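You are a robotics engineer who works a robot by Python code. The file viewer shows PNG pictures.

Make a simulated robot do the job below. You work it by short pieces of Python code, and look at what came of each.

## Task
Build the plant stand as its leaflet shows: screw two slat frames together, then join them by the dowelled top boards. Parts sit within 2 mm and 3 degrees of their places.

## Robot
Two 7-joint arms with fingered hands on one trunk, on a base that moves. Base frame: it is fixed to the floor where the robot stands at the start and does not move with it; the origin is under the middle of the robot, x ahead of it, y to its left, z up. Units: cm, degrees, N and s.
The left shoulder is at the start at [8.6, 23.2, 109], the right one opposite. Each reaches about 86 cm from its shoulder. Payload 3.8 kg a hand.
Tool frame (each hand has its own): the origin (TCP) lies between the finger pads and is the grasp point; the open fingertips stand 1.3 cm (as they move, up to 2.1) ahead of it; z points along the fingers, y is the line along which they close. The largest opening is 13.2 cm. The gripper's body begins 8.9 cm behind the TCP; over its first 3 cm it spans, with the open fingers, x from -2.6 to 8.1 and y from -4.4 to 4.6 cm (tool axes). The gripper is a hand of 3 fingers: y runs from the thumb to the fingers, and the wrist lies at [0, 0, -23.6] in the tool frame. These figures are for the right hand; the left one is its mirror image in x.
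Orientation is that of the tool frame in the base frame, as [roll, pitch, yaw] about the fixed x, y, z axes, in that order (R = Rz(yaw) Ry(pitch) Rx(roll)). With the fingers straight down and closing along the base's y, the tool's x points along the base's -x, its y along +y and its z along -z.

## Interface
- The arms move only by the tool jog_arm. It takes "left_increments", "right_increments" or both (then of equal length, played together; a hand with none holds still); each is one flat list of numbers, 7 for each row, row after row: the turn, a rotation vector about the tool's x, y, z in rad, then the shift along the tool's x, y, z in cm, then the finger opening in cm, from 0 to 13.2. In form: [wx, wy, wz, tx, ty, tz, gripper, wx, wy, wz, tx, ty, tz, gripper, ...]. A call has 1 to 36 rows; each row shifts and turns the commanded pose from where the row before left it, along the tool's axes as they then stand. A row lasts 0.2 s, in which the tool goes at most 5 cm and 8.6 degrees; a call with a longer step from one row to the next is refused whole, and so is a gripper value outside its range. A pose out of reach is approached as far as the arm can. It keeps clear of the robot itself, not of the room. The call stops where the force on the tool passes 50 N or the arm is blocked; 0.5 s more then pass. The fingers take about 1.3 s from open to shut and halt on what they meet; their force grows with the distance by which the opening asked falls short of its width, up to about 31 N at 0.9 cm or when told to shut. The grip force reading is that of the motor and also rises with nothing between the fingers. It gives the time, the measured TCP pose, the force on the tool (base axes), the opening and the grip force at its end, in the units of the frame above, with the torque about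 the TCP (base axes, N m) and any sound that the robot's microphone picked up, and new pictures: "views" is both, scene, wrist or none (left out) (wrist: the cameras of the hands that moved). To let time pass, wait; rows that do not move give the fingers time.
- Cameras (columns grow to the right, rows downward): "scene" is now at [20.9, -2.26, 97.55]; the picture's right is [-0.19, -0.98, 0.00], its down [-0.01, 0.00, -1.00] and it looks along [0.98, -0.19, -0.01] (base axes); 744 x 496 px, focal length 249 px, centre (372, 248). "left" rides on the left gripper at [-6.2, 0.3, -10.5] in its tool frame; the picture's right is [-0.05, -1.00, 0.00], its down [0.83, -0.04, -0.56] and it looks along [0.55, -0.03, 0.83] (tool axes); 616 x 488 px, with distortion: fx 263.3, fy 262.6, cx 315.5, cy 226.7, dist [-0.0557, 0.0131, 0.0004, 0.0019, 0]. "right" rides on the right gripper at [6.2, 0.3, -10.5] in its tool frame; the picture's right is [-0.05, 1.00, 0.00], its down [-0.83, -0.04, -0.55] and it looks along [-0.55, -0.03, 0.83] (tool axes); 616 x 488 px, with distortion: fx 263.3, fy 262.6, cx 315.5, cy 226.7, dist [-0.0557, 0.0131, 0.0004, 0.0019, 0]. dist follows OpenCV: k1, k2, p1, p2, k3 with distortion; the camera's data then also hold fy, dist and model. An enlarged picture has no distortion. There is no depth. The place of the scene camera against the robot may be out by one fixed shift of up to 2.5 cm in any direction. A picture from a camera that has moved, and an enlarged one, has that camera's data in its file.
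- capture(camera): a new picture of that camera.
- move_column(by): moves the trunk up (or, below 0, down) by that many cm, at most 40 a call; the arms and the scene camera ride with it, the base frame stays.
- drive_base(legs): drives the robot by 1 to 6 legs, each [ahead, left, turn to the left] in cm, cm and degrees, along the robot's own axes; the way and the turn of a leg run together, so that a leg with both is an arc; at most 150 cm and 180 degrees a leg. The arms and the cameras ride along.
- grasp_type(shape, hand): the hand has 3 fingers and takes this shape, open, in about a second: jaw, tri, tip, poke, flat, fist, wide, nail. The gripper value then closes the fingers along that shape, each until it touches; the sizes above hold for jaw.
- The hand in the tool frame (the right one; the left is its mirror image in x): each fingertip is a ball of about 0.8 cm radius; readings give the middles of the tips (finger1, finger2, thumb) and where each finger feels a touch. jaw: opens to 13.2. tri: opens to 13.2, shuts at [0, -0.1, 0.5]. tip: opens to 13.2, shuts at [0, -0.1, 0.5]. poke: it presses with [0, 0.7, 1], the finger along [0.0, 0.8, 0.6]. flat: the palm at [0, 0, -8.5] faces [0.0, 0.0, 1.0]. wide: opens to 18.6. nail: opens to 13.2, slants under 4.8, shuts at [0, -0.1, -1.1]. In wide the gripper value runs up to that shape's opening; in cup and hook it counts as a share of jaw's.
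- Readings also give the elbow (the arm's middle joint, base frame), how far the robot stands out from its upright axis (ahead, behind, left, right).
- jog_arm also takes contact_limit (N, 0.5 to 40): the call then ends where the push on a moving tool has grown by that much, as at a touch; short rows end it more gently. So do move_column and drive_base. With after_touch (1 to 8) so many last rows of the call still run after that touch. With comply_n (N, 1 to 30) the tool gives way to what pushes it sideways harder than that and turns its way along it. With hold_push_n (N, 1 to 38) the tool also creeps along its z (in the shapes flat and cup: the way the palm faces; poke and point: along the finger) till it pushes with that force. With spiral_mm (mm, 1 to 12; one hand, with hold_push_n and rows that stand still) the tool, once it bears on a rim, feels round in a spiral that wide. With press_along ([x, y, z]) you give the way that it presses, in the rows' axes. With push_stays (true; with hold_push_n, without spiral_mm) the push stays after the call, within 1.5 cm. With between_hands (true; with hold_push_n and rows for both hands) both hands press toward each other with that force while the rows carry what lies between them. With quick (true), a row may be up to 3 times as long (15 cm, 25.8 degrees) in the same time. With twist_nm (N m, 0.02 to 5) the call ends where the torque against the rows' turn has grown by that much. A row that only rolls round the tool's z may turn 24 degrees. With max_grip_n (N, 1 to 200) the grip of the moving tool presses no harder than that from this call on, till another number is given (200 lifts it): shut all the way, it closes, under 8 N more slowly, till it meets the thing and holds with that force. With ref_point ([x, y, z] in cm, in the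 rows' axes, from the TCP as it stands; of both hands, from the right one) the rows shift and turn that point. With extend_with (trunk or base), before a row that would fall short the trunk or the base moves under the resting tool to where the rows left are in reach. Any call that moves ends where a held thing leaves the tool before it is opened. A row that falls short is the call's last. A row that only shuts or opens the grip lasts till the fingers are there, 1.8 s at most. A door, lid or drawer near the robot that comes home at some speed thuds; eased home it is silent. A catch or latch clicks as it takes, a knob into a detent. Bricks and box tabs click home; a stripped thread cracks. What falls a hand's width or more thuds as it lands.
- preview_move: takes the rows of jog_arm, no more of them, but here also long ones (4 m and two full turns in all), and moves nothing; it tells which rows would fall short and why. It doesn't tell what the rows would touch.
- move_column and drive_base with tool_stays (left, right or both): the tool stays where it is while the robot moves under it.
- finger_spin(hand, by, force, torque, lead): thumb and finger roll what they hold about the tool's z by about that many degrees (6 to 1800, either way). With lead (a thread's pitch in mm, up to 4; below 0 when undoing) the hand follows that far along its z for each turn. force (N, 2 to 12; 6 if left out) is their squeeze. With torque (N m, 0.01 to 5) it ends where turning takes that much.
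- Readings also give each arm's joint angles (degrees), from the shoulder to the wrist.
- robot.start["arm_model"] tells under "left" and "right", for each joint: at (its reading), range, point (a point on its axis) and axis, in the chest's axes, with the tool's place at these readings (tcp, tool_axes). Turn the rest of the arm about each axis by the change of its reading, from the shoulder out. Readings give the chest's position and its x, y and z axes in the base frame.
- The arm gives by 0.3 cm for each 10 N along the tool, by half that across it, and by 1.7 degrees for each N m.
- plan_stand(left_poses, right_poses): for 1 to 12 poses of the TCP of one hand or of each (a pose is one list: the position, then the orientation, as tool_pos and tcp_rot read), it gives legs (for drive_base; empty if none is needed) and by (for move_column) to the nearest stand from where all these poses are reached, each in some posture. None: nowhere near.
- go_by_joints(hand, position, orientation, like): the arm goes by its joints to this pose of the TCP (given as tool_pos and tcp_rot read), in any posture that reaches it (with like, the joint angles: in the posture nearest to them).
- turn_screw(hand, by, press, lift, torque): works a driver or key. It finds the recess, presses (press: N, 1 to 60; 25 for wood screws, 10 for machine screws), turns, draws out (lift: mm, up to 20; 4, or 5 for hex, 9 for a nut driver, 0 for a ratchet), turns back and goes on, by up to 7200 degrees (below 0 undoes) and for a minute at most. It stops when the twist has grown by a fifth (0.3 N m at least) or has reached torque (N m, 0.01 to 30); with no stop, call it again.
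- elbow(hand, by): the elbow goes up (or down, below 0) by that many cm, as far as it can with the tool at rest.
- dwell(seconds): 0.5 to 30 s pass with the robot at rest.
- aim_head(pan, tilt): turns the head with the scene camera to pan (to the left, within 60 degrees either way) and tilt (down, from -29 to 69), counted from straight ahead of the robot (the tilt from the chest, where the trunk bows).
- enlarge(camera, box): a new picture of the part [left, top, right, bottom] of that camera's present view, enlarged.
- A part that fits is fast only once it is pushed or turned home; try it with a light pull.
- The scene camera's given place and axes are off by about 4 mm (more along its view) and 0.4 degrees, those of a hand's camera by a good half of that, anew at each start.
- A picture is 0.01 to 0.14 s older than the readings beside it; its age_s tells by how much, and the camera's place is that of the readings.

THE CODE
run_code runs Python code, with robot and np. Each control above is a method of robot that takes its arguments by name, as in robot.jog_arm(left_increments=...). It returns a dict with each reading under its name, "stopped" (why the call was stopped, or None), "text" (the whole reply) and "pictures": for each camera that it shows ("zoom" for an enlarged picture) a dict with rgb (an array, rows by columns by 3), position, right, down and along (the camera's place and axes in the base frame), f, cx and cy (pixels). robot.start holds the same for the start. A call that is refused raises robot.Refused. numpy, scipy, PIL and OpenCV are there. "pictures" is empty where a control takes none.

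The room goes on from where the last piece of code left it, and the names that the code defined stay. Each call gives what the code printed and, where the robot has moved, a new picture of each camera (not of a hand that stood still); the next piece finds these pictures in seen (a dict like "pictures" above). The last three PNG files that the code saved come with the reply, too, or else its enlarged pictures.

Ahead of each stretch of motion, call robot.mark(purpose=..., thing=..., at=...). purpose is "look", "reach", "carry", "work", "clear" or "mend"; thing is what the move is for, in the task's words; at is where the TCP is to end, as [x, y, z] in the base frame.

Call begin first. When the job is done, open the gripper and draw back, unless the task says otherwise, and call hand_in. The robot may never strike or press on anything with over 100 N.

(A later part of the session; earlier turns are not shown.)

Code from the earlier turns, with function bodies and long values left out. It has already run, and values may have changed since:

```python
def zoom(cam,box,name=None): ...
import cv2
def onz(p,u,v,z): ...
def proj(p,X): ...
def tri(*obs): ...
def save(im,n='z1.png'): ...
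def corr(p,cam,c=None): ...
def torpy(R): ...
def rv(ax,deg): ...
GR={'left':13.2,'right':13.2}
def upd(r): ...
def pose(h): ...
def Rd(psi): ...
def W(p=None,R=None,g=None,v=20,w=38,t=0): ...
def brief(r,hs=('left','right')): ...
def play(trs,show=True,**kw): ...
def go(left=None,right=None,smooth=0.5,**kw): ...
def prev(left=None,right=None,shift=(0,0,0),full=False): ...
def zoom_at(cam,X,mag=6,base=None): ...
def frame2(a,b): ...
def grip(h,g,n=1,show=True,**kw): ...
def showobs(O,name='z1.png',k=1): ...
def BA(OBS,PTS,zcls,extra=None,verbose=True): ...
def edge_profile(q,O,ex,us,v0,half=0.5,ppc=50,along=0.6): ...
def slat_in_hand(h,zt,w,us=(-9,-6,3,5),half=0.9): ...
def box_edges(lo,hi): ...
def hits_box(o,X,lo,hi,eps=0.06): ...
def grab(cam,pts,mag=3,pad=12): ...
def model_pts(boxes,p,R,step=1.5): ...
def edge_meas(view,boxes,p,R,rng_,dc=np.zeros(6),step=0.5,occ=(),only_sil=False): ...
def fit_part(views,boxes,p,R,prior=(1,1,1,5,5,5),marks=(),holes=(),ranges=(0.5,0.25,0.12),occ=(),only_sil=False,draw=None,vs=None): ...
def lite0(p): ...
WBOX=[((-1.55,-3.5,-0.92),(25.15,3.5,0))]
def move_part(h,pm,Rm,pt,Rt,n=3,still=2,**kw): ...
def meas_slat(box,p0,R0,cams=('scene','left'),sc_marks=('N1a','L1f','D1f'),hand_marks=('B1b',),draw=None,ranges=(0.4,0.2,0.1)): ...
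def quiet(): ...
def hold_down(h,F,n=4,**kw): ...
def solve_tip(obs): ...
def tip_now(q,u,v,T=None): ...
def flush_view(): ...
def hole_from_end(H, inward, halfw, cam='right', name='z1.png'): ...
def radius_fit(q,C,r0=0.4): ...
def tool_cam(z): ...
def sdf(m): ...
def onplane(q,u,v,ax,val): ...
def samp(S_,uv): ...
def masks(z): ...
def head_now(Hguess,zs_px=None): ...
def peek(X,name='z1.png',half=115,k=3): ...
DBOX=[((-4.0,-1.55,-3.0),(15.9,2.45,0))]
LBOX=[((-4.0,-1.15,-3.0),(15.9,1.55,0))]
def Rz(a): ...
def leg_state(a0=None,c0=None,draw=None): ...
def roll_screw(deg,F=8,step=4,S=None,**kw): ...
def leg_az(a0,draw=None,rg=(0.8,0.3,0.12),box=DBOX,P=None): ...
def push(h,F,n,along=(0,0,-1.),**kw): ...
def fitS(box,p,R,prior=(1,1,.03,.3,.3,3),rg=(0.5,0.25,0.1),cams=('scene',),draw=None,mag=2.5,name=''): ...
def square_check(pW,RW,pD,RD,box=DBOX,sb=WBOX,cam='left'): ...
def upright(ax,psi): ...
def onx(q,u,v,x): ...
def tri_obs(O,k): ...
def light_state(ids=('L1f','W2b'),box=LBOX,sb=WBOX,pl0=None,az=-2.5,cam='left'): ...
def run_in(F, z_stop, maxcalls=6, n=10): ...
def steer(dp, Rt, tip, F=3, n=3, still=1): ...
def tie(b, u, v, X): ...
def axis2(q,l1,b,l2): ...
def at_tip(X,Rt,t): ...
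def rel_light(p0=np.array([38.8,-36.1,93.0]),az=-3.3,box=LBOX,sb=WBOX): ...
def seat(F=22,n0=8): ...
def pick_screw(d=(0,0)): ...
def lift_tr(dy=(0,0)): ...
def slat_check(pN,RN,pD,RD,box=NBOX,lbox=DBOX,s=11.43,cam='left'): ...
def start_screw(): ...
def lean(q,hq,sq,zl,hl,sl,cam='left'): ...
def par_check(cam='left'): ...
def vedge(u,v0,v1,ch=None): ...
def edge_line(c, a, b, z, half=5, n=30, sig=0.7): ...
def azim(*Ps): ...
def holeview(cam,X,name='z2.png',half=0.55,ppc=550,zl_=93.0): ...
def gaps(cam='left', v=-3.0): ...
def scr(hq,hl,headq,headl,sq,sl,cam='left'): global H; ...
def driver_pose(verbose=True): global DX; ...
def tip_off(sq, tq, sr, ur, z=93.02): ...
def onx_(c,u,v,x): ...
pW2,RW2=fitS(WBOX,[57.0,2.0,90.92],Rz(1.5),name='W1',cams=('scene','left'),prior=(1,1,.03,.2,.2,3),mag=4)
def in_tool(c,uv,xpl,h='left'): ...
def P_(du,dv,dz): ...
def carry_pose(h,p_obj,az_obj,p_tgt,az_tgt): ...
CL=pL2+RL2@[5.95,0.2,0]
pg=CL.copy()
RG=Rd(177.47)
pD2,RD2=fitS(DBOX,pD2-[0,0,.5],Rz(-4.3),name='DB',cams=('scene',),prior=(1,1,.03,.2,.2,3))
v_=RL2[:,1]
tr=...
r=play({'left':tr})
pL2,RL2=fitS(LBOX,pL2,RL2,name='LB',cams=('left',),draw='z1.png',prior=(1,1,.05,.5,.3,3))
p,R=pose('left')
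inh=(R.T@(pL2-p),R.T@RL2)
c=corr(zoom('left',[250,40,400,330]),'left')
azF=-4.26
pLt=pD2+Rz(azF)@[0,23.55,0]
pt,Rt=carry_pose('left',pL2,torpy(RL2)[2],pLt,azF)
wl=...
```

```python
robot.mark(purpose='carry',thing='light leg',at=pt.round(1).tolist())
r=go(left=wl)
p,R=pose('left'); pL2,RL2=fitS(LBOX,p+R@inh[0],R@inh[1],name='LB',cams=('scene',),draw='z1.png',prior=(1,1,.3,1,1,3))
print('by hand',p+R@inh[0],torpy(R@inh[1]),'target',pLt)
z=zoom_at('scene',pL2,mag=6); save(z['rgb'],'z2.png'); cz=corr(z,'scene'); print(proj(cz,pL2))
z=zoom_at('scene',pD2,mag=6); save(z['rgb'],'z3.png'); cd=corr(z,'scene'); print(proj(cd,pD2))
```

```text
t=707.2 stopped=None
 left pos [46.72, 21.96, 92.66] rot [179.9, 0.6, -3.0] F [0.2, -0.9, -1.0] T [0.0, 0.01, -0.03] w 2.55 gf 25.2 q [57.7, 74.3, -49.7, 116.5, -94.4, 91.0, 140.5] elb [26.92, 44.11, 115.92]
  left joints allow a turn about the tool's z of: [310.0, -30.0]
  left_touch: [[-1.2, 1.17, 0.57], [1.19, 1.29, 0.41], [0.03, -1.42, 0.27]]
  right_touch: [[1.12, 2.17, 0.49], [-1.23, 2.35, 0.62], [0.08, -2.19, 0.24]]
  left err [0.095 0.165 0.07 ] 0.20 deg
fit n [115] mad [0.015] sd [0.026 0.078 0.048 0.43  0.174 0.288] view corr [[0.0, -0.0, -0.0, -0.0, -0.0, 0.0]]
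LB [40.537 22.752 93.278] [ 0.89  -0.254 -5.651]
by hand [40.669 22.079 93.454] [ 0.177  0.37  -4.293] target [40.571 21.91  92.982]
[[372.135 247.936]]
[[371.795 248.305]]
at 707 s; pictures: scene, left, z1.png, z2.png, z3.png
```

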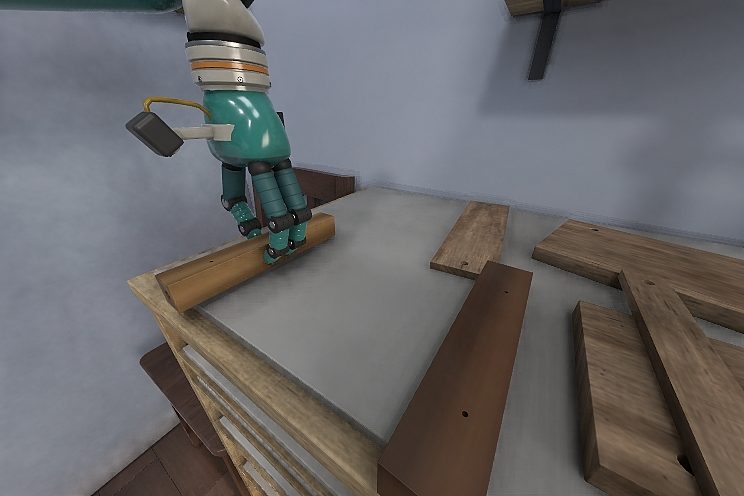

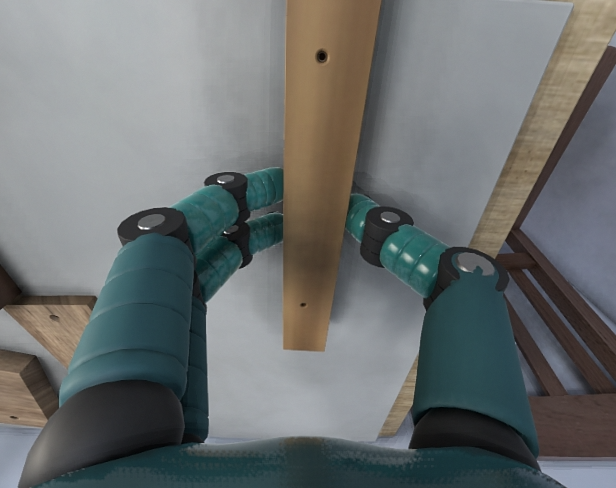

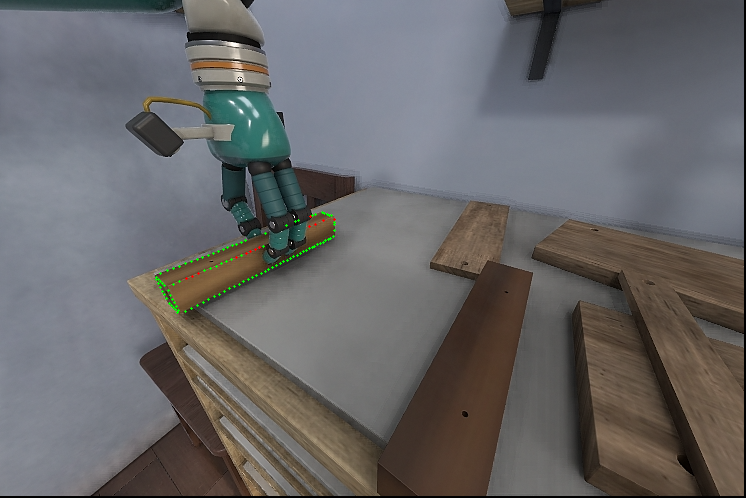

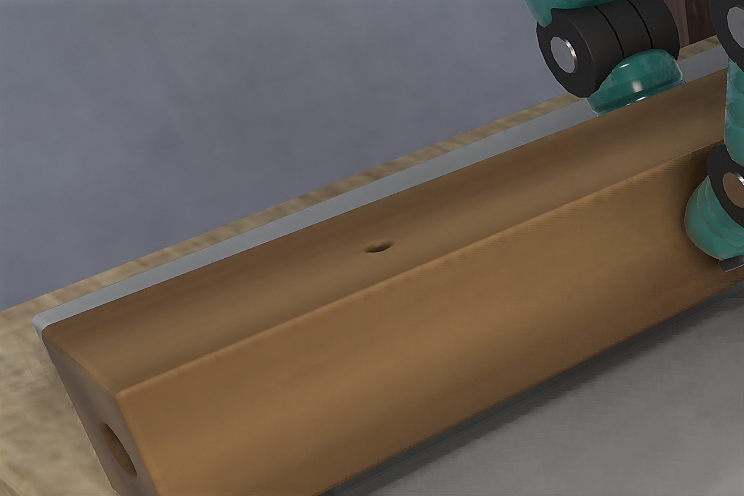

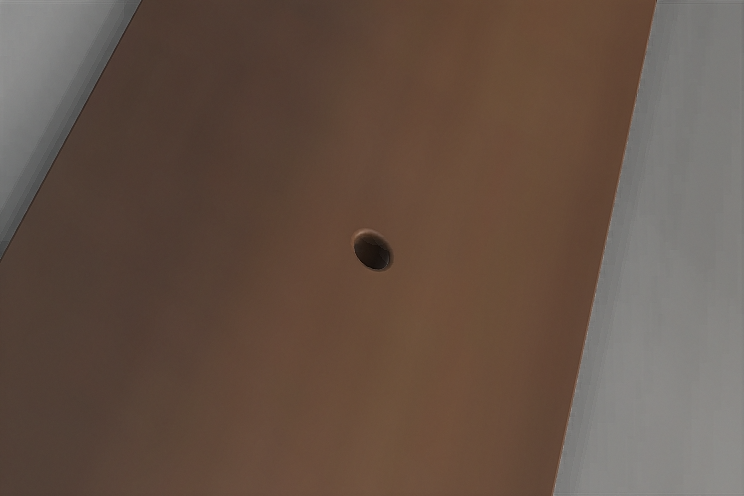

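```python
zl=zoom('left',[272,20,375,101]); cl=corr(zl,'left'); g=zl['rgb'].astype(float).sum(2); g=cv2.GaussianBlur(g,(0,0),6); v,u=np.unravel_index(g[100:380,200:420].argmin(),(280,220)); u+=200; v+=100
X,e=tri((cz,379,246),(cl,u,v)); print(u,v,X,e)
d=pLt-(X+pose('left')[0]+pose('left')[1]@inh[0])/2; print(d)
p,R=pose('left')
r=play({'left':[(p,R,0),(p+[d[0],d[1],-0.25],R,0),(p+[d[0],d[1],-0.47],R,0)]},show=False); print(r['left_force'],r['left_tool_pos'])
p,R=pose('left'); pL2=p+R@inh[0]; RL2=R@inh[1]; print(pL2,torpy(RL2))
# wide slat: pinch 4 cm before its middle, hand leaned back under the shelf
uW=RW2[:,0].copy(); CW=pW2+RW2@[11.775-4.0,0,0]; print(CW)
for a in(0,2,2.5,3):
    RW_=Rz(1.65)@rv([1,0,0],-a)@rv([0,1,0],-17)@Rd(360); T_=[RW_@np.array(t) for t in([-1.2,4.3,.5],[1.2,4.3,.5],[0,-4.3,.36])]; print(a,[t.round(2) for t in T_], RW_@[0,0,-23.6])
```

```text
300 223 [40.488 22.097 93.58 ] [0.112, 0.112]
[-0.008 -0.177 -0.535]
[-0.4, 0.3, -1.2] [46.73, 21.78, 92.29]
[40.678 21.888 93.084] [ 0.177  0.37  -4.193]
[64.644  2.196 90.908]
0 [array([-0.88, -4.33, -0.83]), array([ 1.42, -4.26, -0.13]), array([-0.02,  4.3 , -0.34])] [-6.897 -0.199 22.569]
2 [array([-0.88, -4.35, -0.68]), array([ 1.42, -4.26,  0.02]), array([-0.02,  4.29, -0.49])] [-6.92   0.589 22.555]
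2.5 [array([-0.88, -4.36, -0.64]), array([ 1.42, -4.26,  0.06]), array([-0.02,  4.28, -0.53])] [-6.925  0.785 22.547]
3 [array([-0.88, -4.36, -0.6 ]), array([ 1.42, -4.26,  0.1 ]), array([-0.02,  4.28, -0.57])] [-6.931  0.982 22.538]
at 708 s; pictures: scene, left, 1805_zoom.png
```

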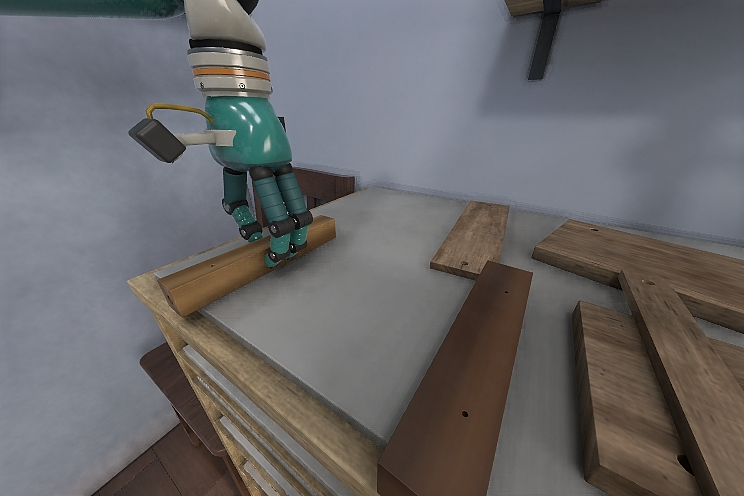

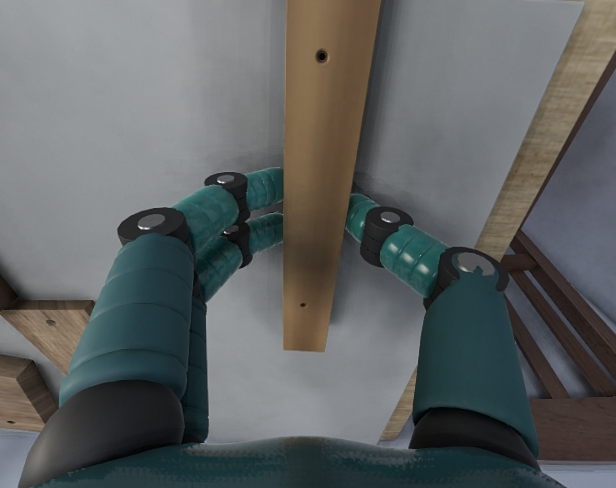

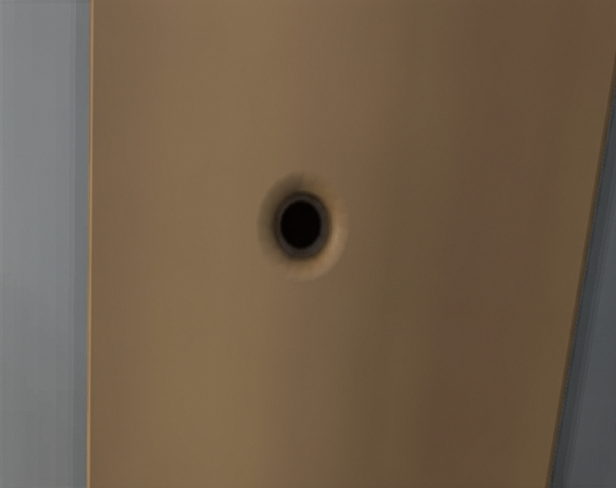

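```python
RWp=Rz(1.65)@rv([1,0,0],-2.5)@rv([0,1,0],-17)@Rd(360); RWe=Rz(-2.5)@rv([1,0,0],-0.9)@Rd(360)
CW=pW2+RW2@[11.775-3.8,0,0]; pg=np.array([CW[0],CW[1],91.45])
p,R=pose('left')
wl=[W(p+[0,0,3.2],t=0.4),W([55,11,96.5],Rz(0)@rv([0,1,0],-12)@Rd(360),8.4),W(pg+[-1,0.5,3],RWp),W(pg+[0,0,1.6],v=8)]
r_=prev(left=wl+[W(pg),W(pg+[-1,7,0]),W([55,10.3,91.35],RWe),W([35.2,10.6,91.35]),W([35.2,10.6,90.9]),W([37,10.6,96]),W([40,14,96],Rd(315)),W([40,14,95],Rd(266))])
print(corr(robot.capture(camera='scene')['pictures']['scene'],'scene')['position'])
```

```text
every row is in reach
left fingertips at the last pose, as now bent (base frame): [[38.3, 15.3, 94.4], [38.1, 12.9, 94.5], [42.0, 13.8, 94.6]]
[ 30.564  -1.144 105.79 ]
at 708 s; pictures: scene
```

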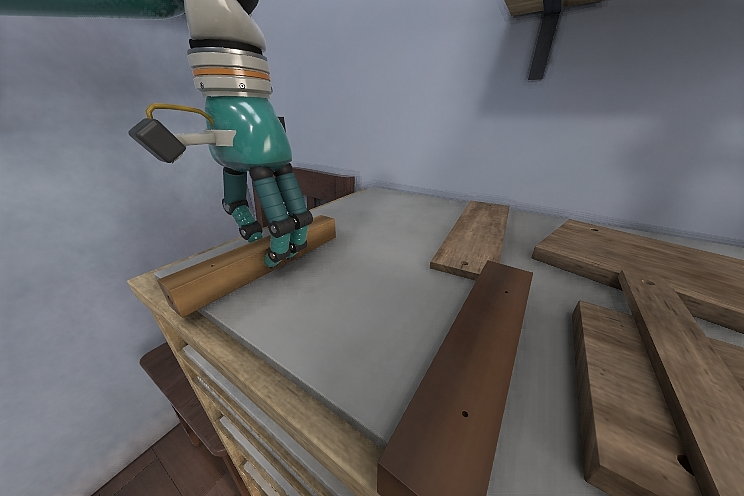

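```python
robot.mark(purpose='reach',thing='wide slat',at=pg.round(1).tolist())
p,R=pose('left')
r=play({'left':[(p,R,0),(p+[0,0,-0.08],R,4.0)]},show=False)
r=go(left=wl)
pL2,RL2=fitS(LBOX,pL2*[1,1,0]+[0,0,93],Rz(-4.2),name='LB',cams=('scene',),prior=(1,1,.02,.1,.1,3))
print('light leg in dark frame',RD2.T@(pL2-pD2))
pW2,RW2=fitS(WBOX,pW2,RW2,name='W1',cams=('left',),prior=(1,1,.02,.1,.1,3),draw='z1.png')
p,R=pose('left'); print([ (RW2.T@(p+R@np.array(t)-pW2)).round(2) for t in r['left_fingertips']])
```

```text
t=713.1 stopped=None
 left pos [64.91, 2.26, 92.74] rot [177.3, -17.0, 2.7] F [-0.7, 0.1, 0.7] T [0.0, -0.03, 0.02] w 8.23 gf 0.1 q [75.8, 37.4, -58.2, 84.3, -117.2, 85.8, 150.5] elb [39.92, 26.87, 112.93]
  left joints allow a turn about the tool's z of: [330.0, -50.0]
  right_touch: [[1.06, 2.2, 0.54], [-1.09, 2.32, 0.6], [-0.05, -2.13, 0.3]]
  left err [ 0.066  0.058 -0.31 ] 0.27 deg
fit n [106] mad [0.034] sd [0.023 0.041 0.017 0.099 0.074 0.155] view corr [[0.0, -0.02, -0.01, 0.01, -0.01, 0.01]]
LB [40.459 22.336 92.969] [-0.038 -0.069 -4.505]
light leg in dark frame [-0.143 23.967 -0.004]
fit n [110] mad [0.003] sd [0.114 0.093 0.02  0.097 0.083 0.124] view corr [[0.0, -0.02, 0.02, -0.05, -0.01, -0.01]]
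W1 [56.802  1.658 90.915] [0.028 0.078 1.728]
[array([ 7.15, -4.61,  1.26]), array([ 9.42, -4.55,  1.9 ]), array([8.24, 5.37, 1.24])]
at 713 s; pictures: scene, left, z1.png
```

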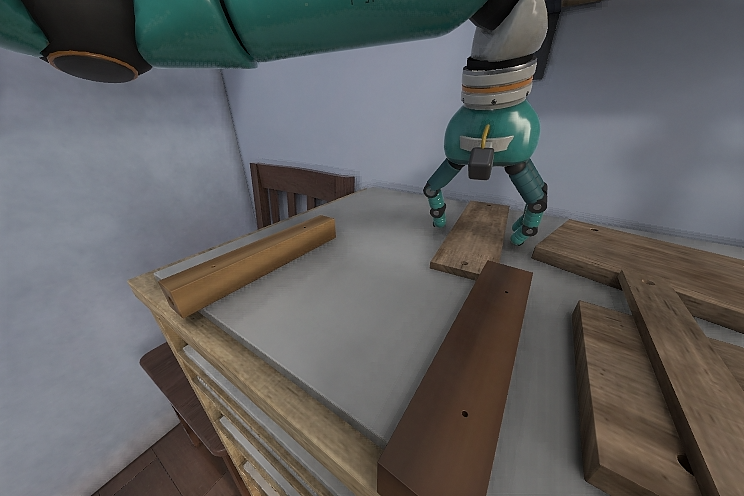

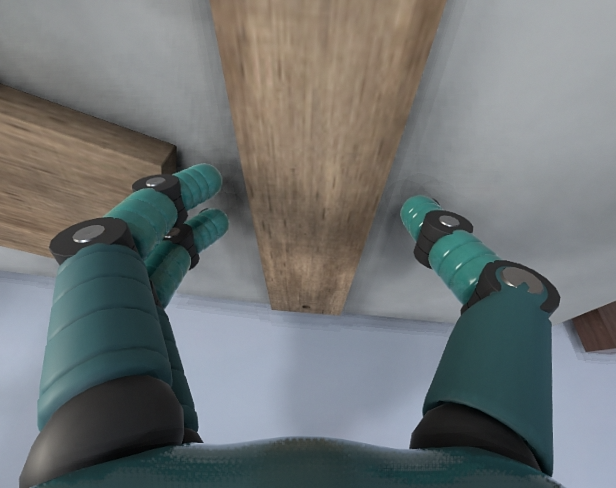

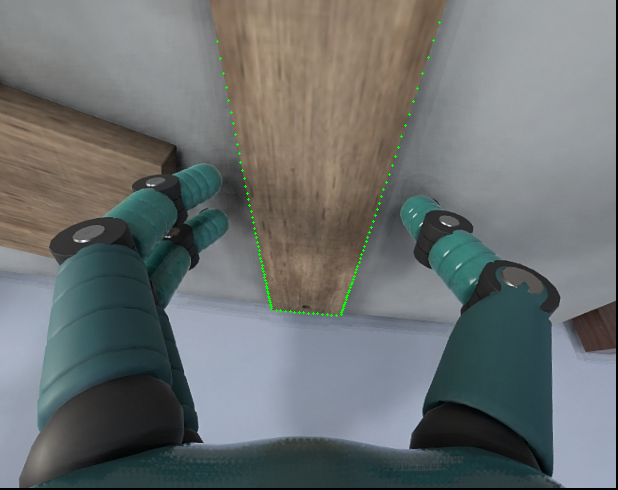

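```python
p,R=pose('left')
r=play({'left':[(p,R,8.4),(p+[-0.15,-0.2,-0.7],R,8.0),(p+[-0.2,-0.2,-1.27],R,7.6)]},show=False)
r=grip('left',0,n=1,max_grip_n=4)
p,R=pose('left'); print([ (p+R@np.array(t)).round(2) for t in r['left_fingertips']])
```

```text
t=714.6 stopped=None
 left pos [64.76, 2.17, 91.6] rot [177.3, -17.0, 2.6] F [-0.5, 0.0, 4.1] T [0.04, 0.05, -0.02] w 6.45 gf 0.1 q [74.8, 36.9, -58.8, 84.4, -118.2, 84.9, 150.9] elb [40.07, 26.81, 112.22]
  left joints allow a turn about the tool's z of: [330.0, -50.0]
  left_touch: [[-1.44, 4.03, 1.09], -, [-0.43, -4.22, 1.1]]
  right_touch: [[1.14, 2.13, 0.45], [-1.17, 2.29, 0.57], [0.02, -2.15, 0.21]]
  tips [[-1.2, 4.23, 0.52], [1.22, 3.71, 0.47], [-0.04, -4.25, 0.31]]
[array([63.9 , -2.12, 90.94]), array([66.18, -1.5 , 91.67]), array([64.68,  6.4 , 91.1 ])]
at 715 s; pictures: scene, left
```

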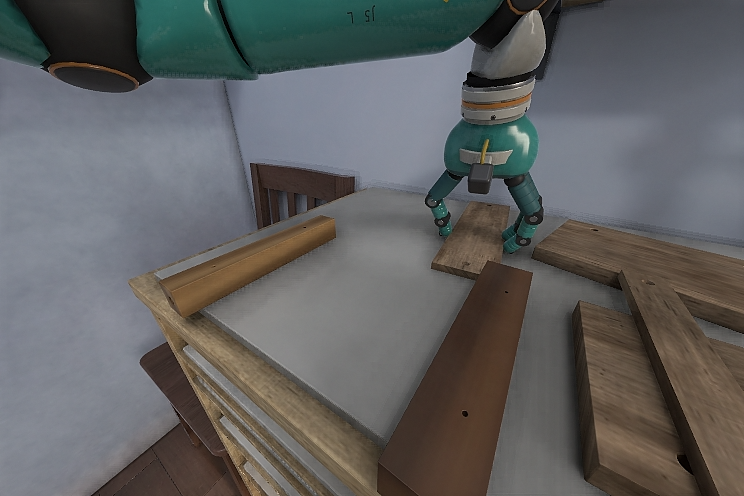

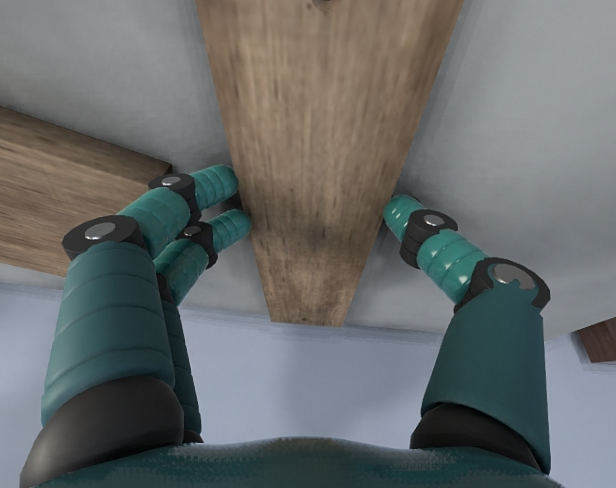

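```python
robot.mark(purpose='carry',thing='wide slat',at=[35.2,10.6,91.4])
p,R=pose('left'); Rm=Rz(0)@rv([1,0,0],-1.8)@rv([0,1,0],-8)@Rd(360)
r=go(left=[W(p+[0.15,0.3,0.05],t=0.3),W([64.8,8.3,91.62],Rm,v=10),W([57,10.2,91.5],RWe,v=12)])
p,R=pose('left'); print([ (p+R@np.array(t)).round(2) for t in r['left_fingertips']])
pW2,RW2=fitS(WBOX,p+Rz(-2.5)@[-8,0,0]+[0,0,90.92-p[2]],Rz(-2.5),name='W1',cams=('scene','left'),prior=(1,1,.02,.1,.1,3),rg=(0.8,0.4,0.15),draw='z1.png')
print(RW2.T@(p-pW2))
```

```text
t=717.2 stopped=None
 left pos [57.05, 9.73, 91.9] rot [178.5, -0.8, -2.1] F [4.7, -1.7, 11.0] T [-0.25, -0.13, 0.06] w 5.84 gf 4.7 q [70.5, 48.1, -54.9, 91.8, -101.8, 94.9, 141.9] elb [37.27, 32.79, 112.71]
  left joints allow a turn about the tool's z of: [310.0, -30.0]
  left_touch: [[-1.17, 3.21, 1.11], [1.17, 3.16, 1.23], [-0.01, -3.61, 1.04]]
  right_touch: [[1.1, 2.15, 0.5], [-1.22, 2.29, 0.59], [-0.04, -2.13, 0.38]]
  left err [ 0.05 -0.47  0.4 ] 1.08 deg
[array([55.66,  6.16, 91.52]), array([58.13,  6.41, 91.59]), array([57.2 , 13.71, 91.42])]
fit n [129, 100] mad [0.014, 0.003] sd [0.03  0.023 0.017 0.086 0.055 0.058] view corr [[0.0, -0.0, -0.01, 0.0, 0.0, 0.0], [0.21, 0.01, 0.14, -0.05, 0.02, 0.06]]
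W1 [49.011 10.414 90.917] [-0.048  0.059 -1.969]
[ 8.057 -0.408  0.991]
at 717 s; pictures: scene, left, z1.png
```

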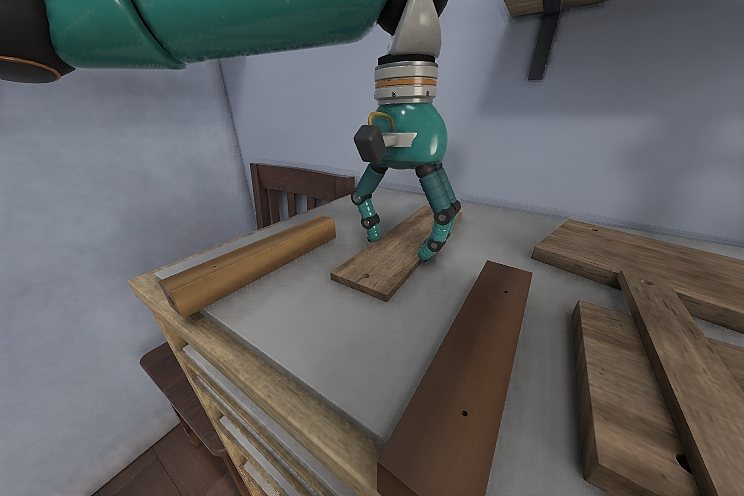

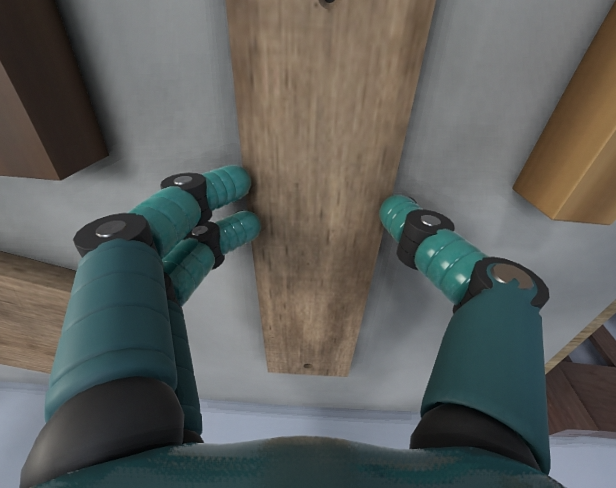

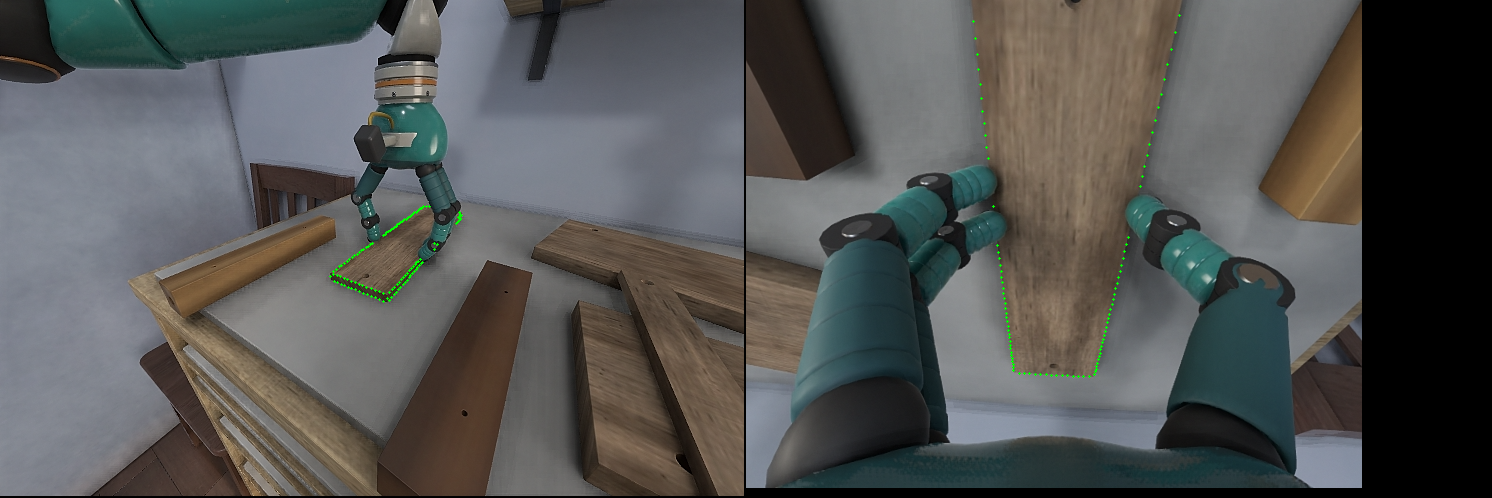

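```python
p,R=pose('left'); uW=Rz(-2.0)@[1,0,0]
r=go(left=[W(p-1.0*uW+[0,0,0.02],g=6.75,t=0.4),W(p-21.8*uW+[0,0,0.04],v=13)])
p,R=pose('left'); print([ (p+R@np.array(t)).round(2) for t in r['left_fingertips']])
pW2,RW2=fitS(WBOX,pW2-21.8*uW,RW2,name='W1',cams=('scene','left'),prior=(1,1,.05,.1,.5,3),rg=(0.8,0.4,0.15),draw='z1.png')
print(RW2.T@(p-pW2))
```

```text
t=720.9 stopped=None
 left pos [35.17, 10.92, 91.94] rot [179.2, 0.0, -2.4] F [-0.7, 1.1, 0.6] T [0.01, 0.04, -0.01] w 6.77 gf 0.1 q [51.4, 58.3, -44.3, 140.8, -101.3, 104.1, 172.6] elb [29.55, 39.83, 108.44]
  left joints allow a turn about the tool's z of: [340.0, 0.0]
  right_touch: [[1.15, 2.02, 0.44], [-1.17, 2.31, 0.62], [0.0, -2.14, 0.37]]
  left err [-0.093  0.429 -0.   ] 1.10 deg
[array([33.74,  6.92, 91.52]), array([36.22,  6.8 , 91.51]), array([35.33, 15.22, 91.5 ])]
fit n [60, 37] mad [0.013, 0.005] sd [0.13  0.042 0.042 0.096 0.139 0.116] view corr [[0.0, -0.0, -0.0, 0.0, 0.0, 0.0], [0.17, -0.0, 0.01, 0.02, 0.14, -0.1]]
W1 [27.795 11.162 90.892] [-0.081 -0.018 -1.237]
[ 7.379 -0.084  1.046]
at 721 s; pictures: scene, left, z1.png
```

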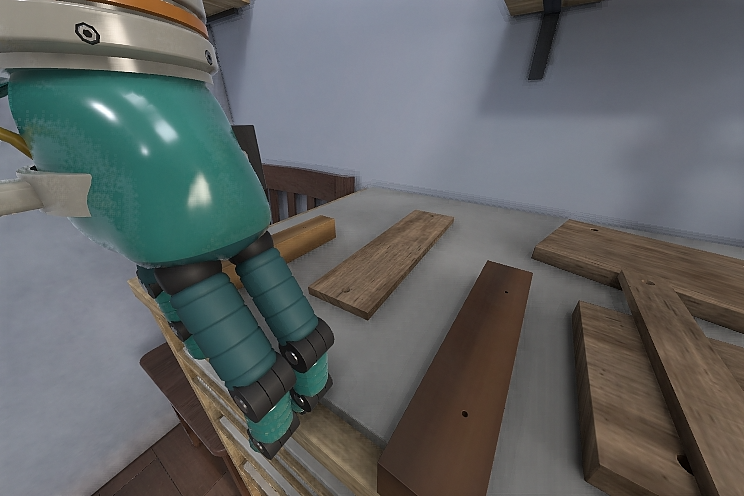

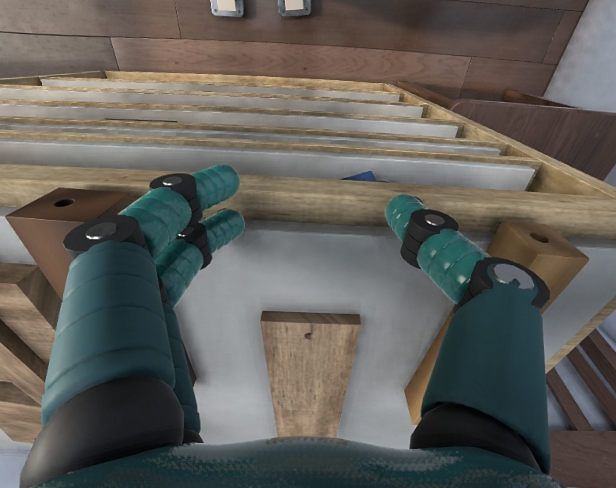

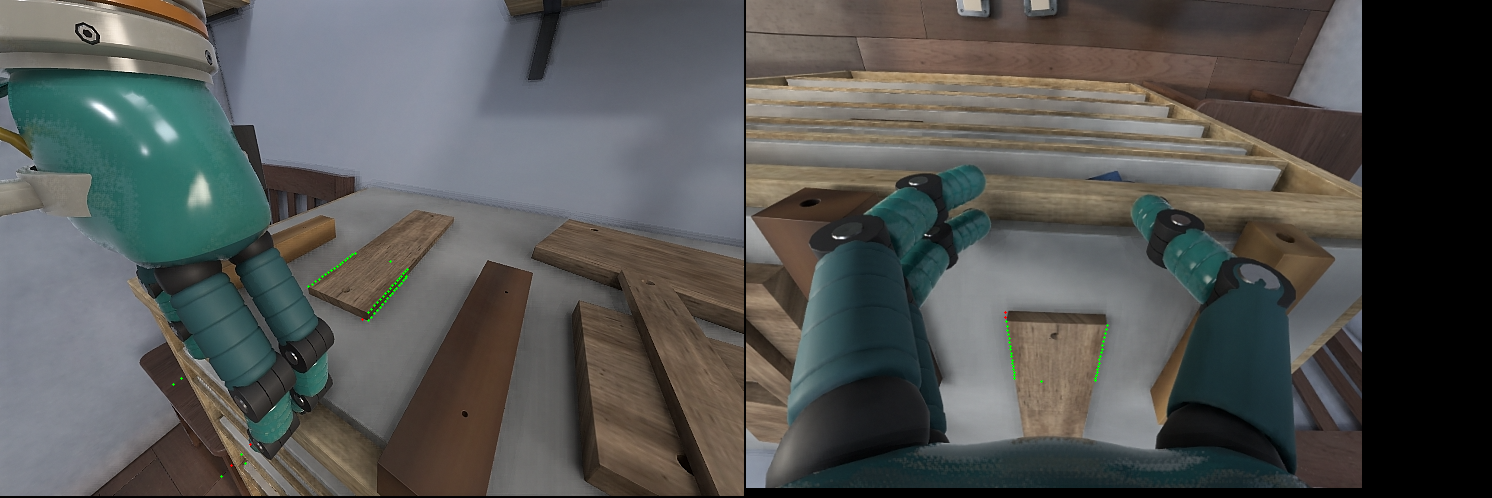

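```python
c=corr(seen['scene'],'scene'); a=onz(c,345,290,90.92); print(a)
pW2,RW2=fitS(WBOX,a,Rz(-1.5),name='W1',cams=('scene',),prior=(1,1,.02,.1,.1,3),rg=(0.8,0.4,0.15))
uW=RW2[:,0]*[1,1,0]; az=torpy(RW2)[2]; RWe=Rz(az)@rv([1,0,0],-0.9)@Rd(360)
pg=pW2+8.0*uW; pg[2]=91.45; print(pg)
robot.mark(purpose='mend',thing='wide slat',at=pg.round(1).tolist())
p,R=pose('left')
r=go(left=[W(p+[3,0,0.5],g=8.4,t=0.3),W(pg+[-1,0,0.9],RWe),W(pg+[0,0,0.05],g=7.8,v=5)],smooth=0.4)
r=upd(robot.jog_arm(left_increments=[0,0,0,0,0,0,6.6]*3,hold_push_n=2.5,max_grip_n=4)); GR['left']=6.6; brief(r,('left',))
p,R=pose('left'); print([ (p+R@np.array(t)).round(2) for t in r['left_fingertips']])
```

```text
[45.927 10.802 90.92 ]
fit n [203] mad [0.009] sd [0.027 0.023 0.017 0.083 0.049 0.053] view corr [[-0.0, -0.01, -0.01, 0.01, -0.0, 0.0]]
W1 [46.049 10.798 90.901] [-0.063  0.014 -1.43 ]
[54.046 10.598 91.45 ]
t=723.8 stopped=None
 left pos [53.96, 10.44, 91.39] rot [179.2, -0.2, -1.4] F [0.0, -0.5, 0.3] T [0.03, -0.01, 0.0] w 7.76 gf 0.0 q [65.2, 49.2, -50.2, 99.5, -104.1, 99.1, 146.4] elb [35.56, 34.25, 110.89]
  left joints allow a turn about the tool's z of: [320.0, -30.0]
  left_touch: [-, -, [0.0, -5.39, 1.33]]
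  right_touch: [[1.1, 2.07, 0.45], [-1.26, 2.29, 0.72], [-0.01, -2.14, 0.27]]
  left err [-0.086 -0.158 -0.11 ] 0.23 deg
t=725.5 stopped=None
 left pos [53.84, 10.46, 91.36] rot [179.3, -0.2, -1.4] F [0.1, -0.4, 4.1] T [0.08, 0.03, 0.02] w 6.73 gf 3.5 q [65.3, 49.1, -50.2, 99.6, -104.1, 99.2, 146.6] elb [35.98, 34.13, 110.65]
  left joints allow a turn about the tool's z of: [320.0, -30.0]
  left_touch: [[-1.23, 3.44, 0.78], [1.09, 3.53, 0.9], [0.04, -4.17, 0.9]]
  right_touch: [[1.07, 2.11, 0.43], [-1.25, 2.31, 0.54], [0.09, -2.12, 0.33]]
[array([52.58,  6.44, 90.88]), array([54.94,  6.4 , 90.93]), array([53.98, 14.81, 90.85])]
at 726 s; pictures: scene, left, 1838_zoom.png
```

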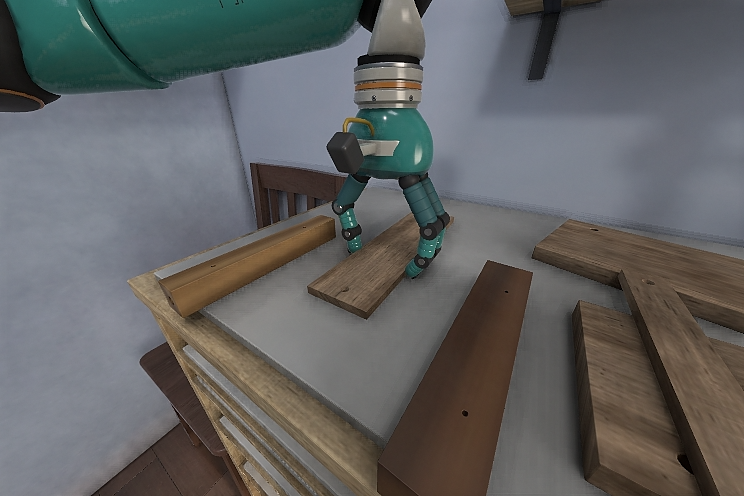

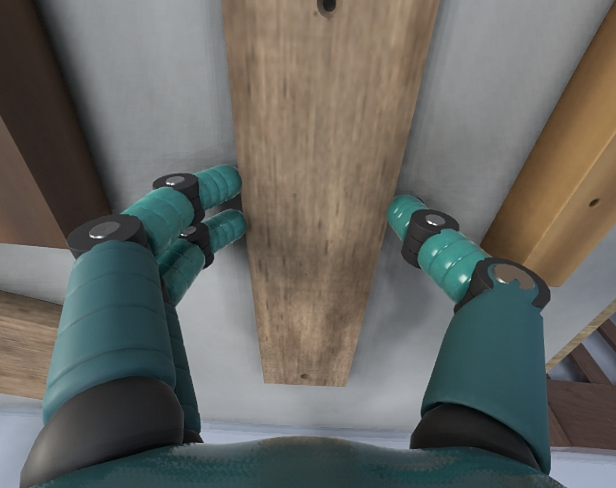

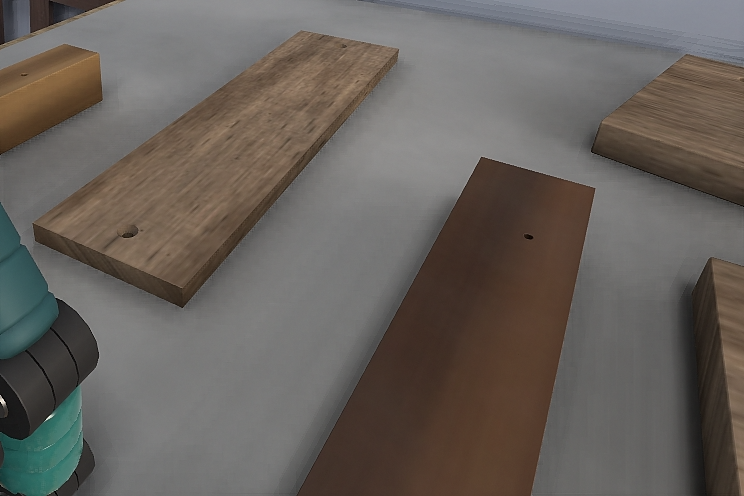

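```python
robot.mark(purpose='carry',thing='wide slat',at=[35.25,10.9,91.35])
p,R=pose('left')
r=go(left=[W(p-18.6*uW,v=11)],hold_push_n=2)
p,R=pose('left'); print([ (p+R@np.array(t)).round(2) for t in r['left_fingertips']])
zl=zoom('left',[170,0,470,238],'z1.png')
```

```text
t=728.3 stopped=None
 left pos [35.27, 11.0, 91.5] rot [179.2, -0.3, -1.4] F [0.0, -0.7, 0.8] T [0.01, 0.01, -0.03] w 6.72 gf 2.8 q [52.6, 59.8, -47.1, 140.8, -102.0, 101.6, 173.7] elb [29.57, 40.33, 109.33]
  left joints allow a turn about the tool's z of: [350.0, 0.0]
  left_touch: [[-1.1, 3.37, 0.64], [1.12, 3.31, 0.55], [0.06, -3.57, 0.6]]
  right_touch: [[1.05, 2.1, 0.51], [-1.18, 2.36, 0.57], [0.03, -2.09, 0.32]]
  left err [0.024 0.076 0.14 ] 0.14 deg
[array([33.96,  7.06, 90.95]), array([36.4,  7. , 90.9]), array([35.38, 15.29, 90.92])]
at 729 s; pictures: scene, left, z1.png
```

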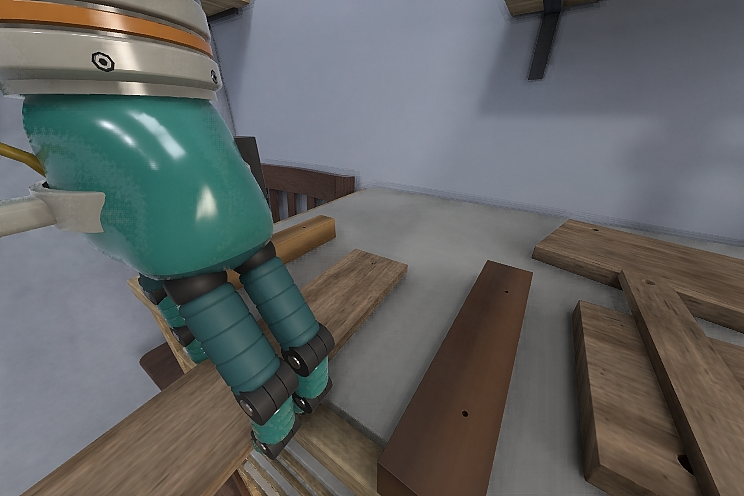

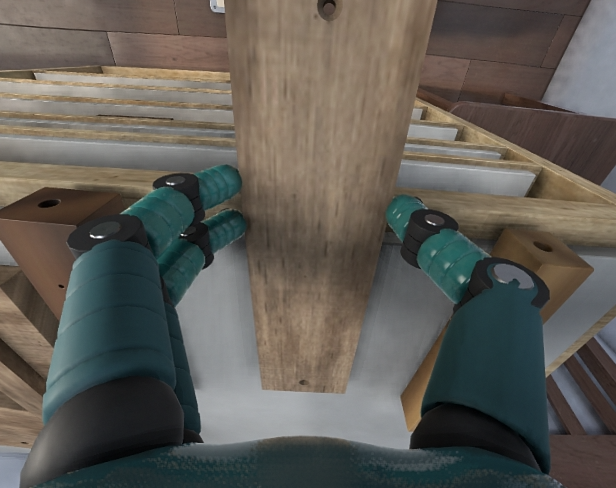

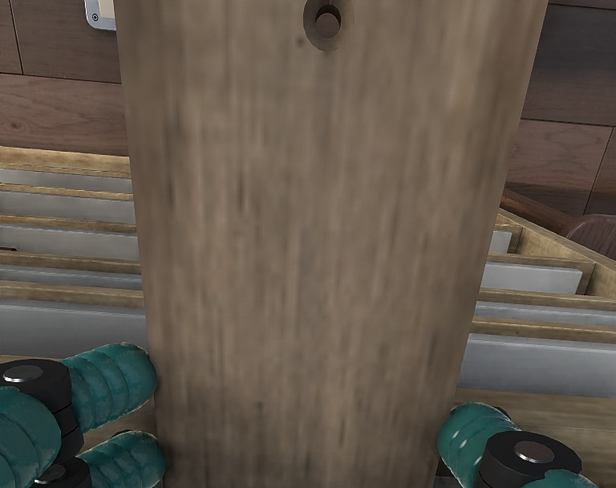

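```python
robot.mark(purpose='reach',thing='wide slat',at=[35.2,11.0,90.9])
p,R=pose('left')
r=play({'left':[(p,R,6.6),(p+[0,0,0.15],R,7.2),(p+[0,0,0.1],R,7.7),(p+[-0.05,0,-0.25],R,7.7),(p+[-0.05,0,-0.58],R,7.6)]},max_grip_n=18)
r=grip('left',0,n=2)
p,R=pose('left'); print([ (p+R@np.array(t)).round(2) for t in r['left_fingertips']])
pW2,RW2=fitS(WBOX,pW2-18.6*uW,RW2,name='W1',cams=('scene','left'),prior=(1,1,.3,1,2,3),rg=(0.6,0.3,0.12),draw='z1.png'); print(RW2.T@(p-pW2))
```

```text
t=731.0 stopped=None
 left pos [35.04, 11.01, 90.87] rot [179.2, -0.2, -1.4] F [0.0, -0.6, 0.1] T [0.03, -0.03, 0.02] w 7.75 gf 0.1 q [48.6, 57.0, -43.5, 140.5, -104.1, 105.1, 172.4] elb [29.1, 39.64, 107.23]
  left joints allow a turn about the tool's z of: [350.0, 0.0]
  right_touch: [[1.09, 2.03, 0.46], [-1.19, 2.23, 0.64], [-0.01, -1.99, 0.29]]
  left err [-0.18  0.01 -0.05] 0.10 deg
t=732.5 stopped=None
 left pos [35.04, 11.01, 90.84] rot [179.2, -0.2, -1.4] F [0.6, -0.1, 0.0] T [-0.02, 0.04, -0.01] w 6.38 gf 18.0 q [48.5, 57.0, -43.5, 140.5, -104.1, 105.1, 172.3] elb [29.1, 39.64, 107.23]
  left joints allow a turn about the tool's z of: [350.0, 0.0]
  left_touch: [[-1.24, 3.52, 0.47], [1.24, 3.53, 0.53], [-0.06, -3.45, 0.36]]
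  right_touch: [[1.11, 2.13, 0.55], [-1.16, 2.31, 0.59], [0.03, -2.01, 0.26]]
  tips [[-1.19, 4.05, 0.52], [1.22, 3.99, 0.48], [0.02, -4.08, 0.34]]
[array([33.75,  6.98, 90.37]), array([36.16,  6.99, 90.42]), array([35.16, 15.08, 90.44])]
fit n [110, 98] mad [0.005, 0.003] sd [0.065 0.035 0.043 0.201 0.094 0.08 ] view corr [[0.01, 0.0, -0.0, -0.0, 0.0, 0.0], [0.22, 0.01, -0.01, -0.09, 0.14, -0.12]]
W1 [27.507 11.285 90.96 ] [ 0.069  0.188 -1.347]
[ 7.538 -0.098 -0.095]
at 733 s; pictures: scene, right, left, z1.png
```

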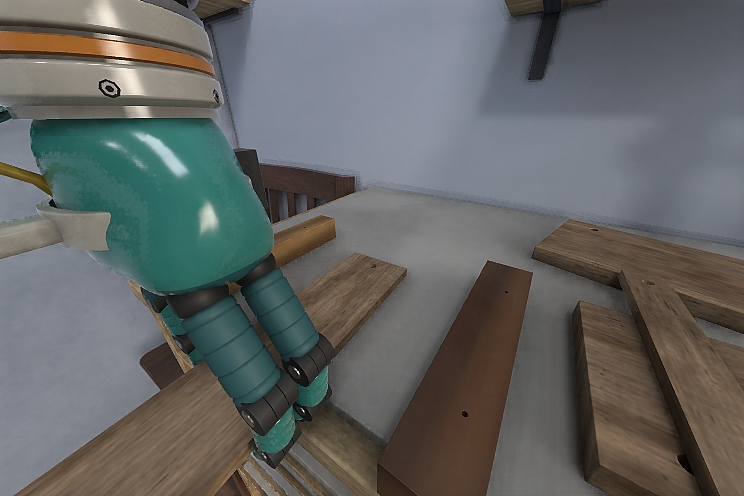

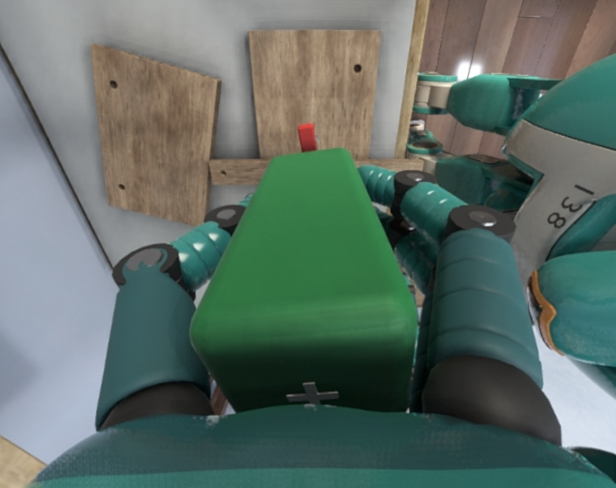

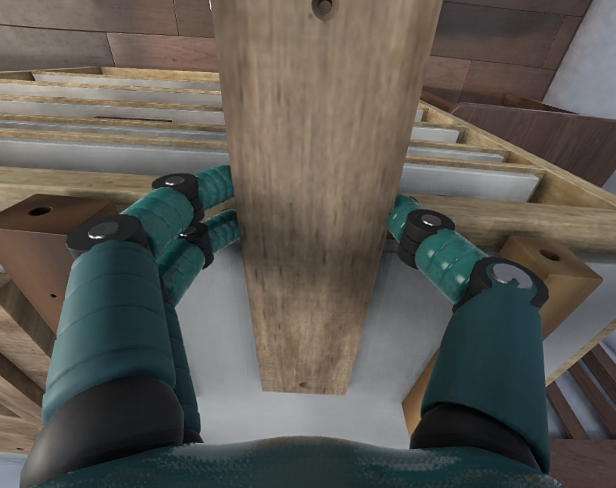

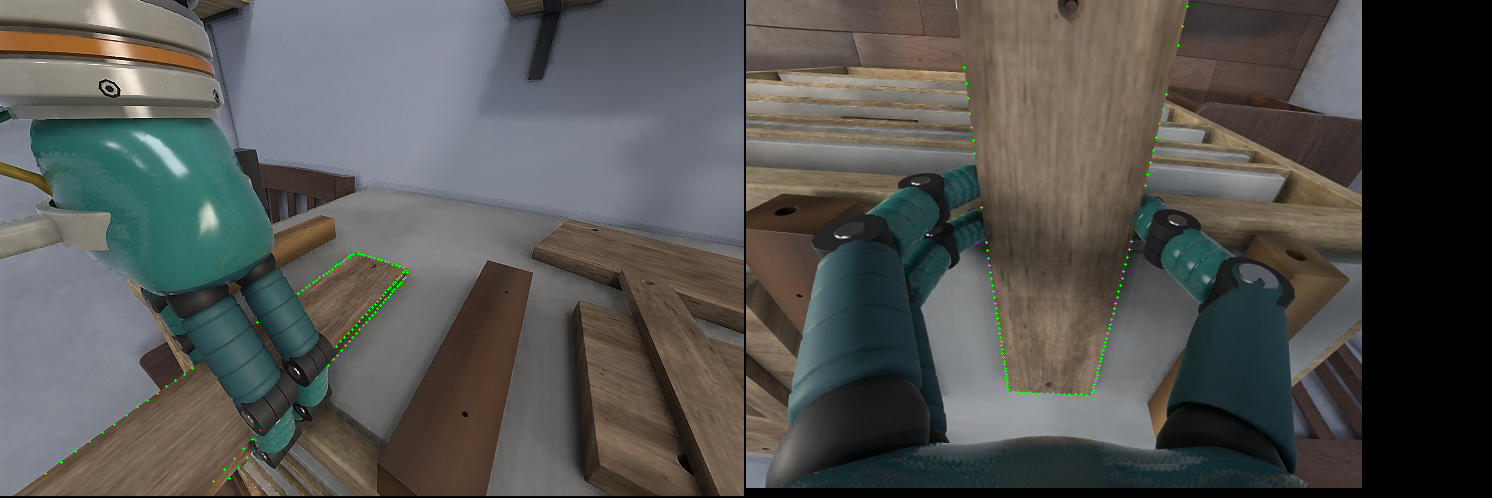

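```python
p,R=pose('left'); inh=(R.T@(pW2-p),R.T@RW2)
azF=-4.26; Ha=pD2*[1,1,0]+[0,0,93.92]; Hbb=Ha+Rz(azF)@[0,23.55,0]
pt,Rt=carry_pose('left',pW2,torpy(RW2)[2],Hbb,azF-90); pt[2]=93.82; print(pt,torpy(Rt))
ydir=Rt[:,1]; Rt2=rv(Rz(azF)@[1,0,0],-3.0)@Rt
robot.mark(purpose='carry',thing='wide slat',at=pt.round(1).tolist())
r=go(left=[W(p+[0.5,0,3.5],t=0.5),W([38,12.5,97.5],Rz(-25)@R,w=35),W(pt+[0,0,3.2],Rt2,w=35),W(pt+[0,0,2.0],v=6)])
p,R=pose('left'); pW2,RW2=fitS(WBOX,p+R@inh[0],Rz(azF-90),name='W1',cams=('scene','left'),prior=(1,1,1,3,5,3),rg=(0.9,0.45,0.2,0.1),draw='z1.png'); print('a',pW2,'b',pW2+RW2@[23.55,0,0],RW2.T@(p-pW2))
```

```text
[39.913 14.401 93.82 ] [179.2    -0.2   -94.313]
t=736.8 stopped=None
 left pos [40.12, 14.35, 95.96] rot [179.0, -3.2, -94.2] F [-0.9, 0.2, -1.1] T [0.02, 0.01, 0.0] w 6.38 gf 18.3 q [57.2, 68.6, -42.2, 131.4, -90.5, 97.6, 67.7] elb [28.53, 42.46, 114.29]
  left joints allow a turn about the tool's z of: [240.0, -100.0]
  left_touch: [[-1.2, 3.52, 0.43], [1.17, 3.43, 0.56], [-0.01, -3.47, 0.46]]
  right_touch: [[1.04, 2.1, 0.49], [-1.22, 2.3, 0.52], [0.01, -2.16, 0.31]]
  left err [ 0.207 -0.051  0.14 ] 0.23 deg
fit n [133, 91] mad [0.004, 0.005] sd [0.023 0.018 0.021 0.064 0.202 0.068] view corr [[0.0, -0.0, -0.0, 0.0, -0.0, -0.0], [0.03, -0.07, 0.04, 0.02, -0.04, 0.06]]
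W1 [40.523 21.876 96.013] [  0.017  -0.166 -94.298]
a [40.523 21.876 96.013] b [38.758 -1.607 96.082] [ 7.535  0.162 -0.075]
at 737 s; pictures: scene, left, z1.png
```

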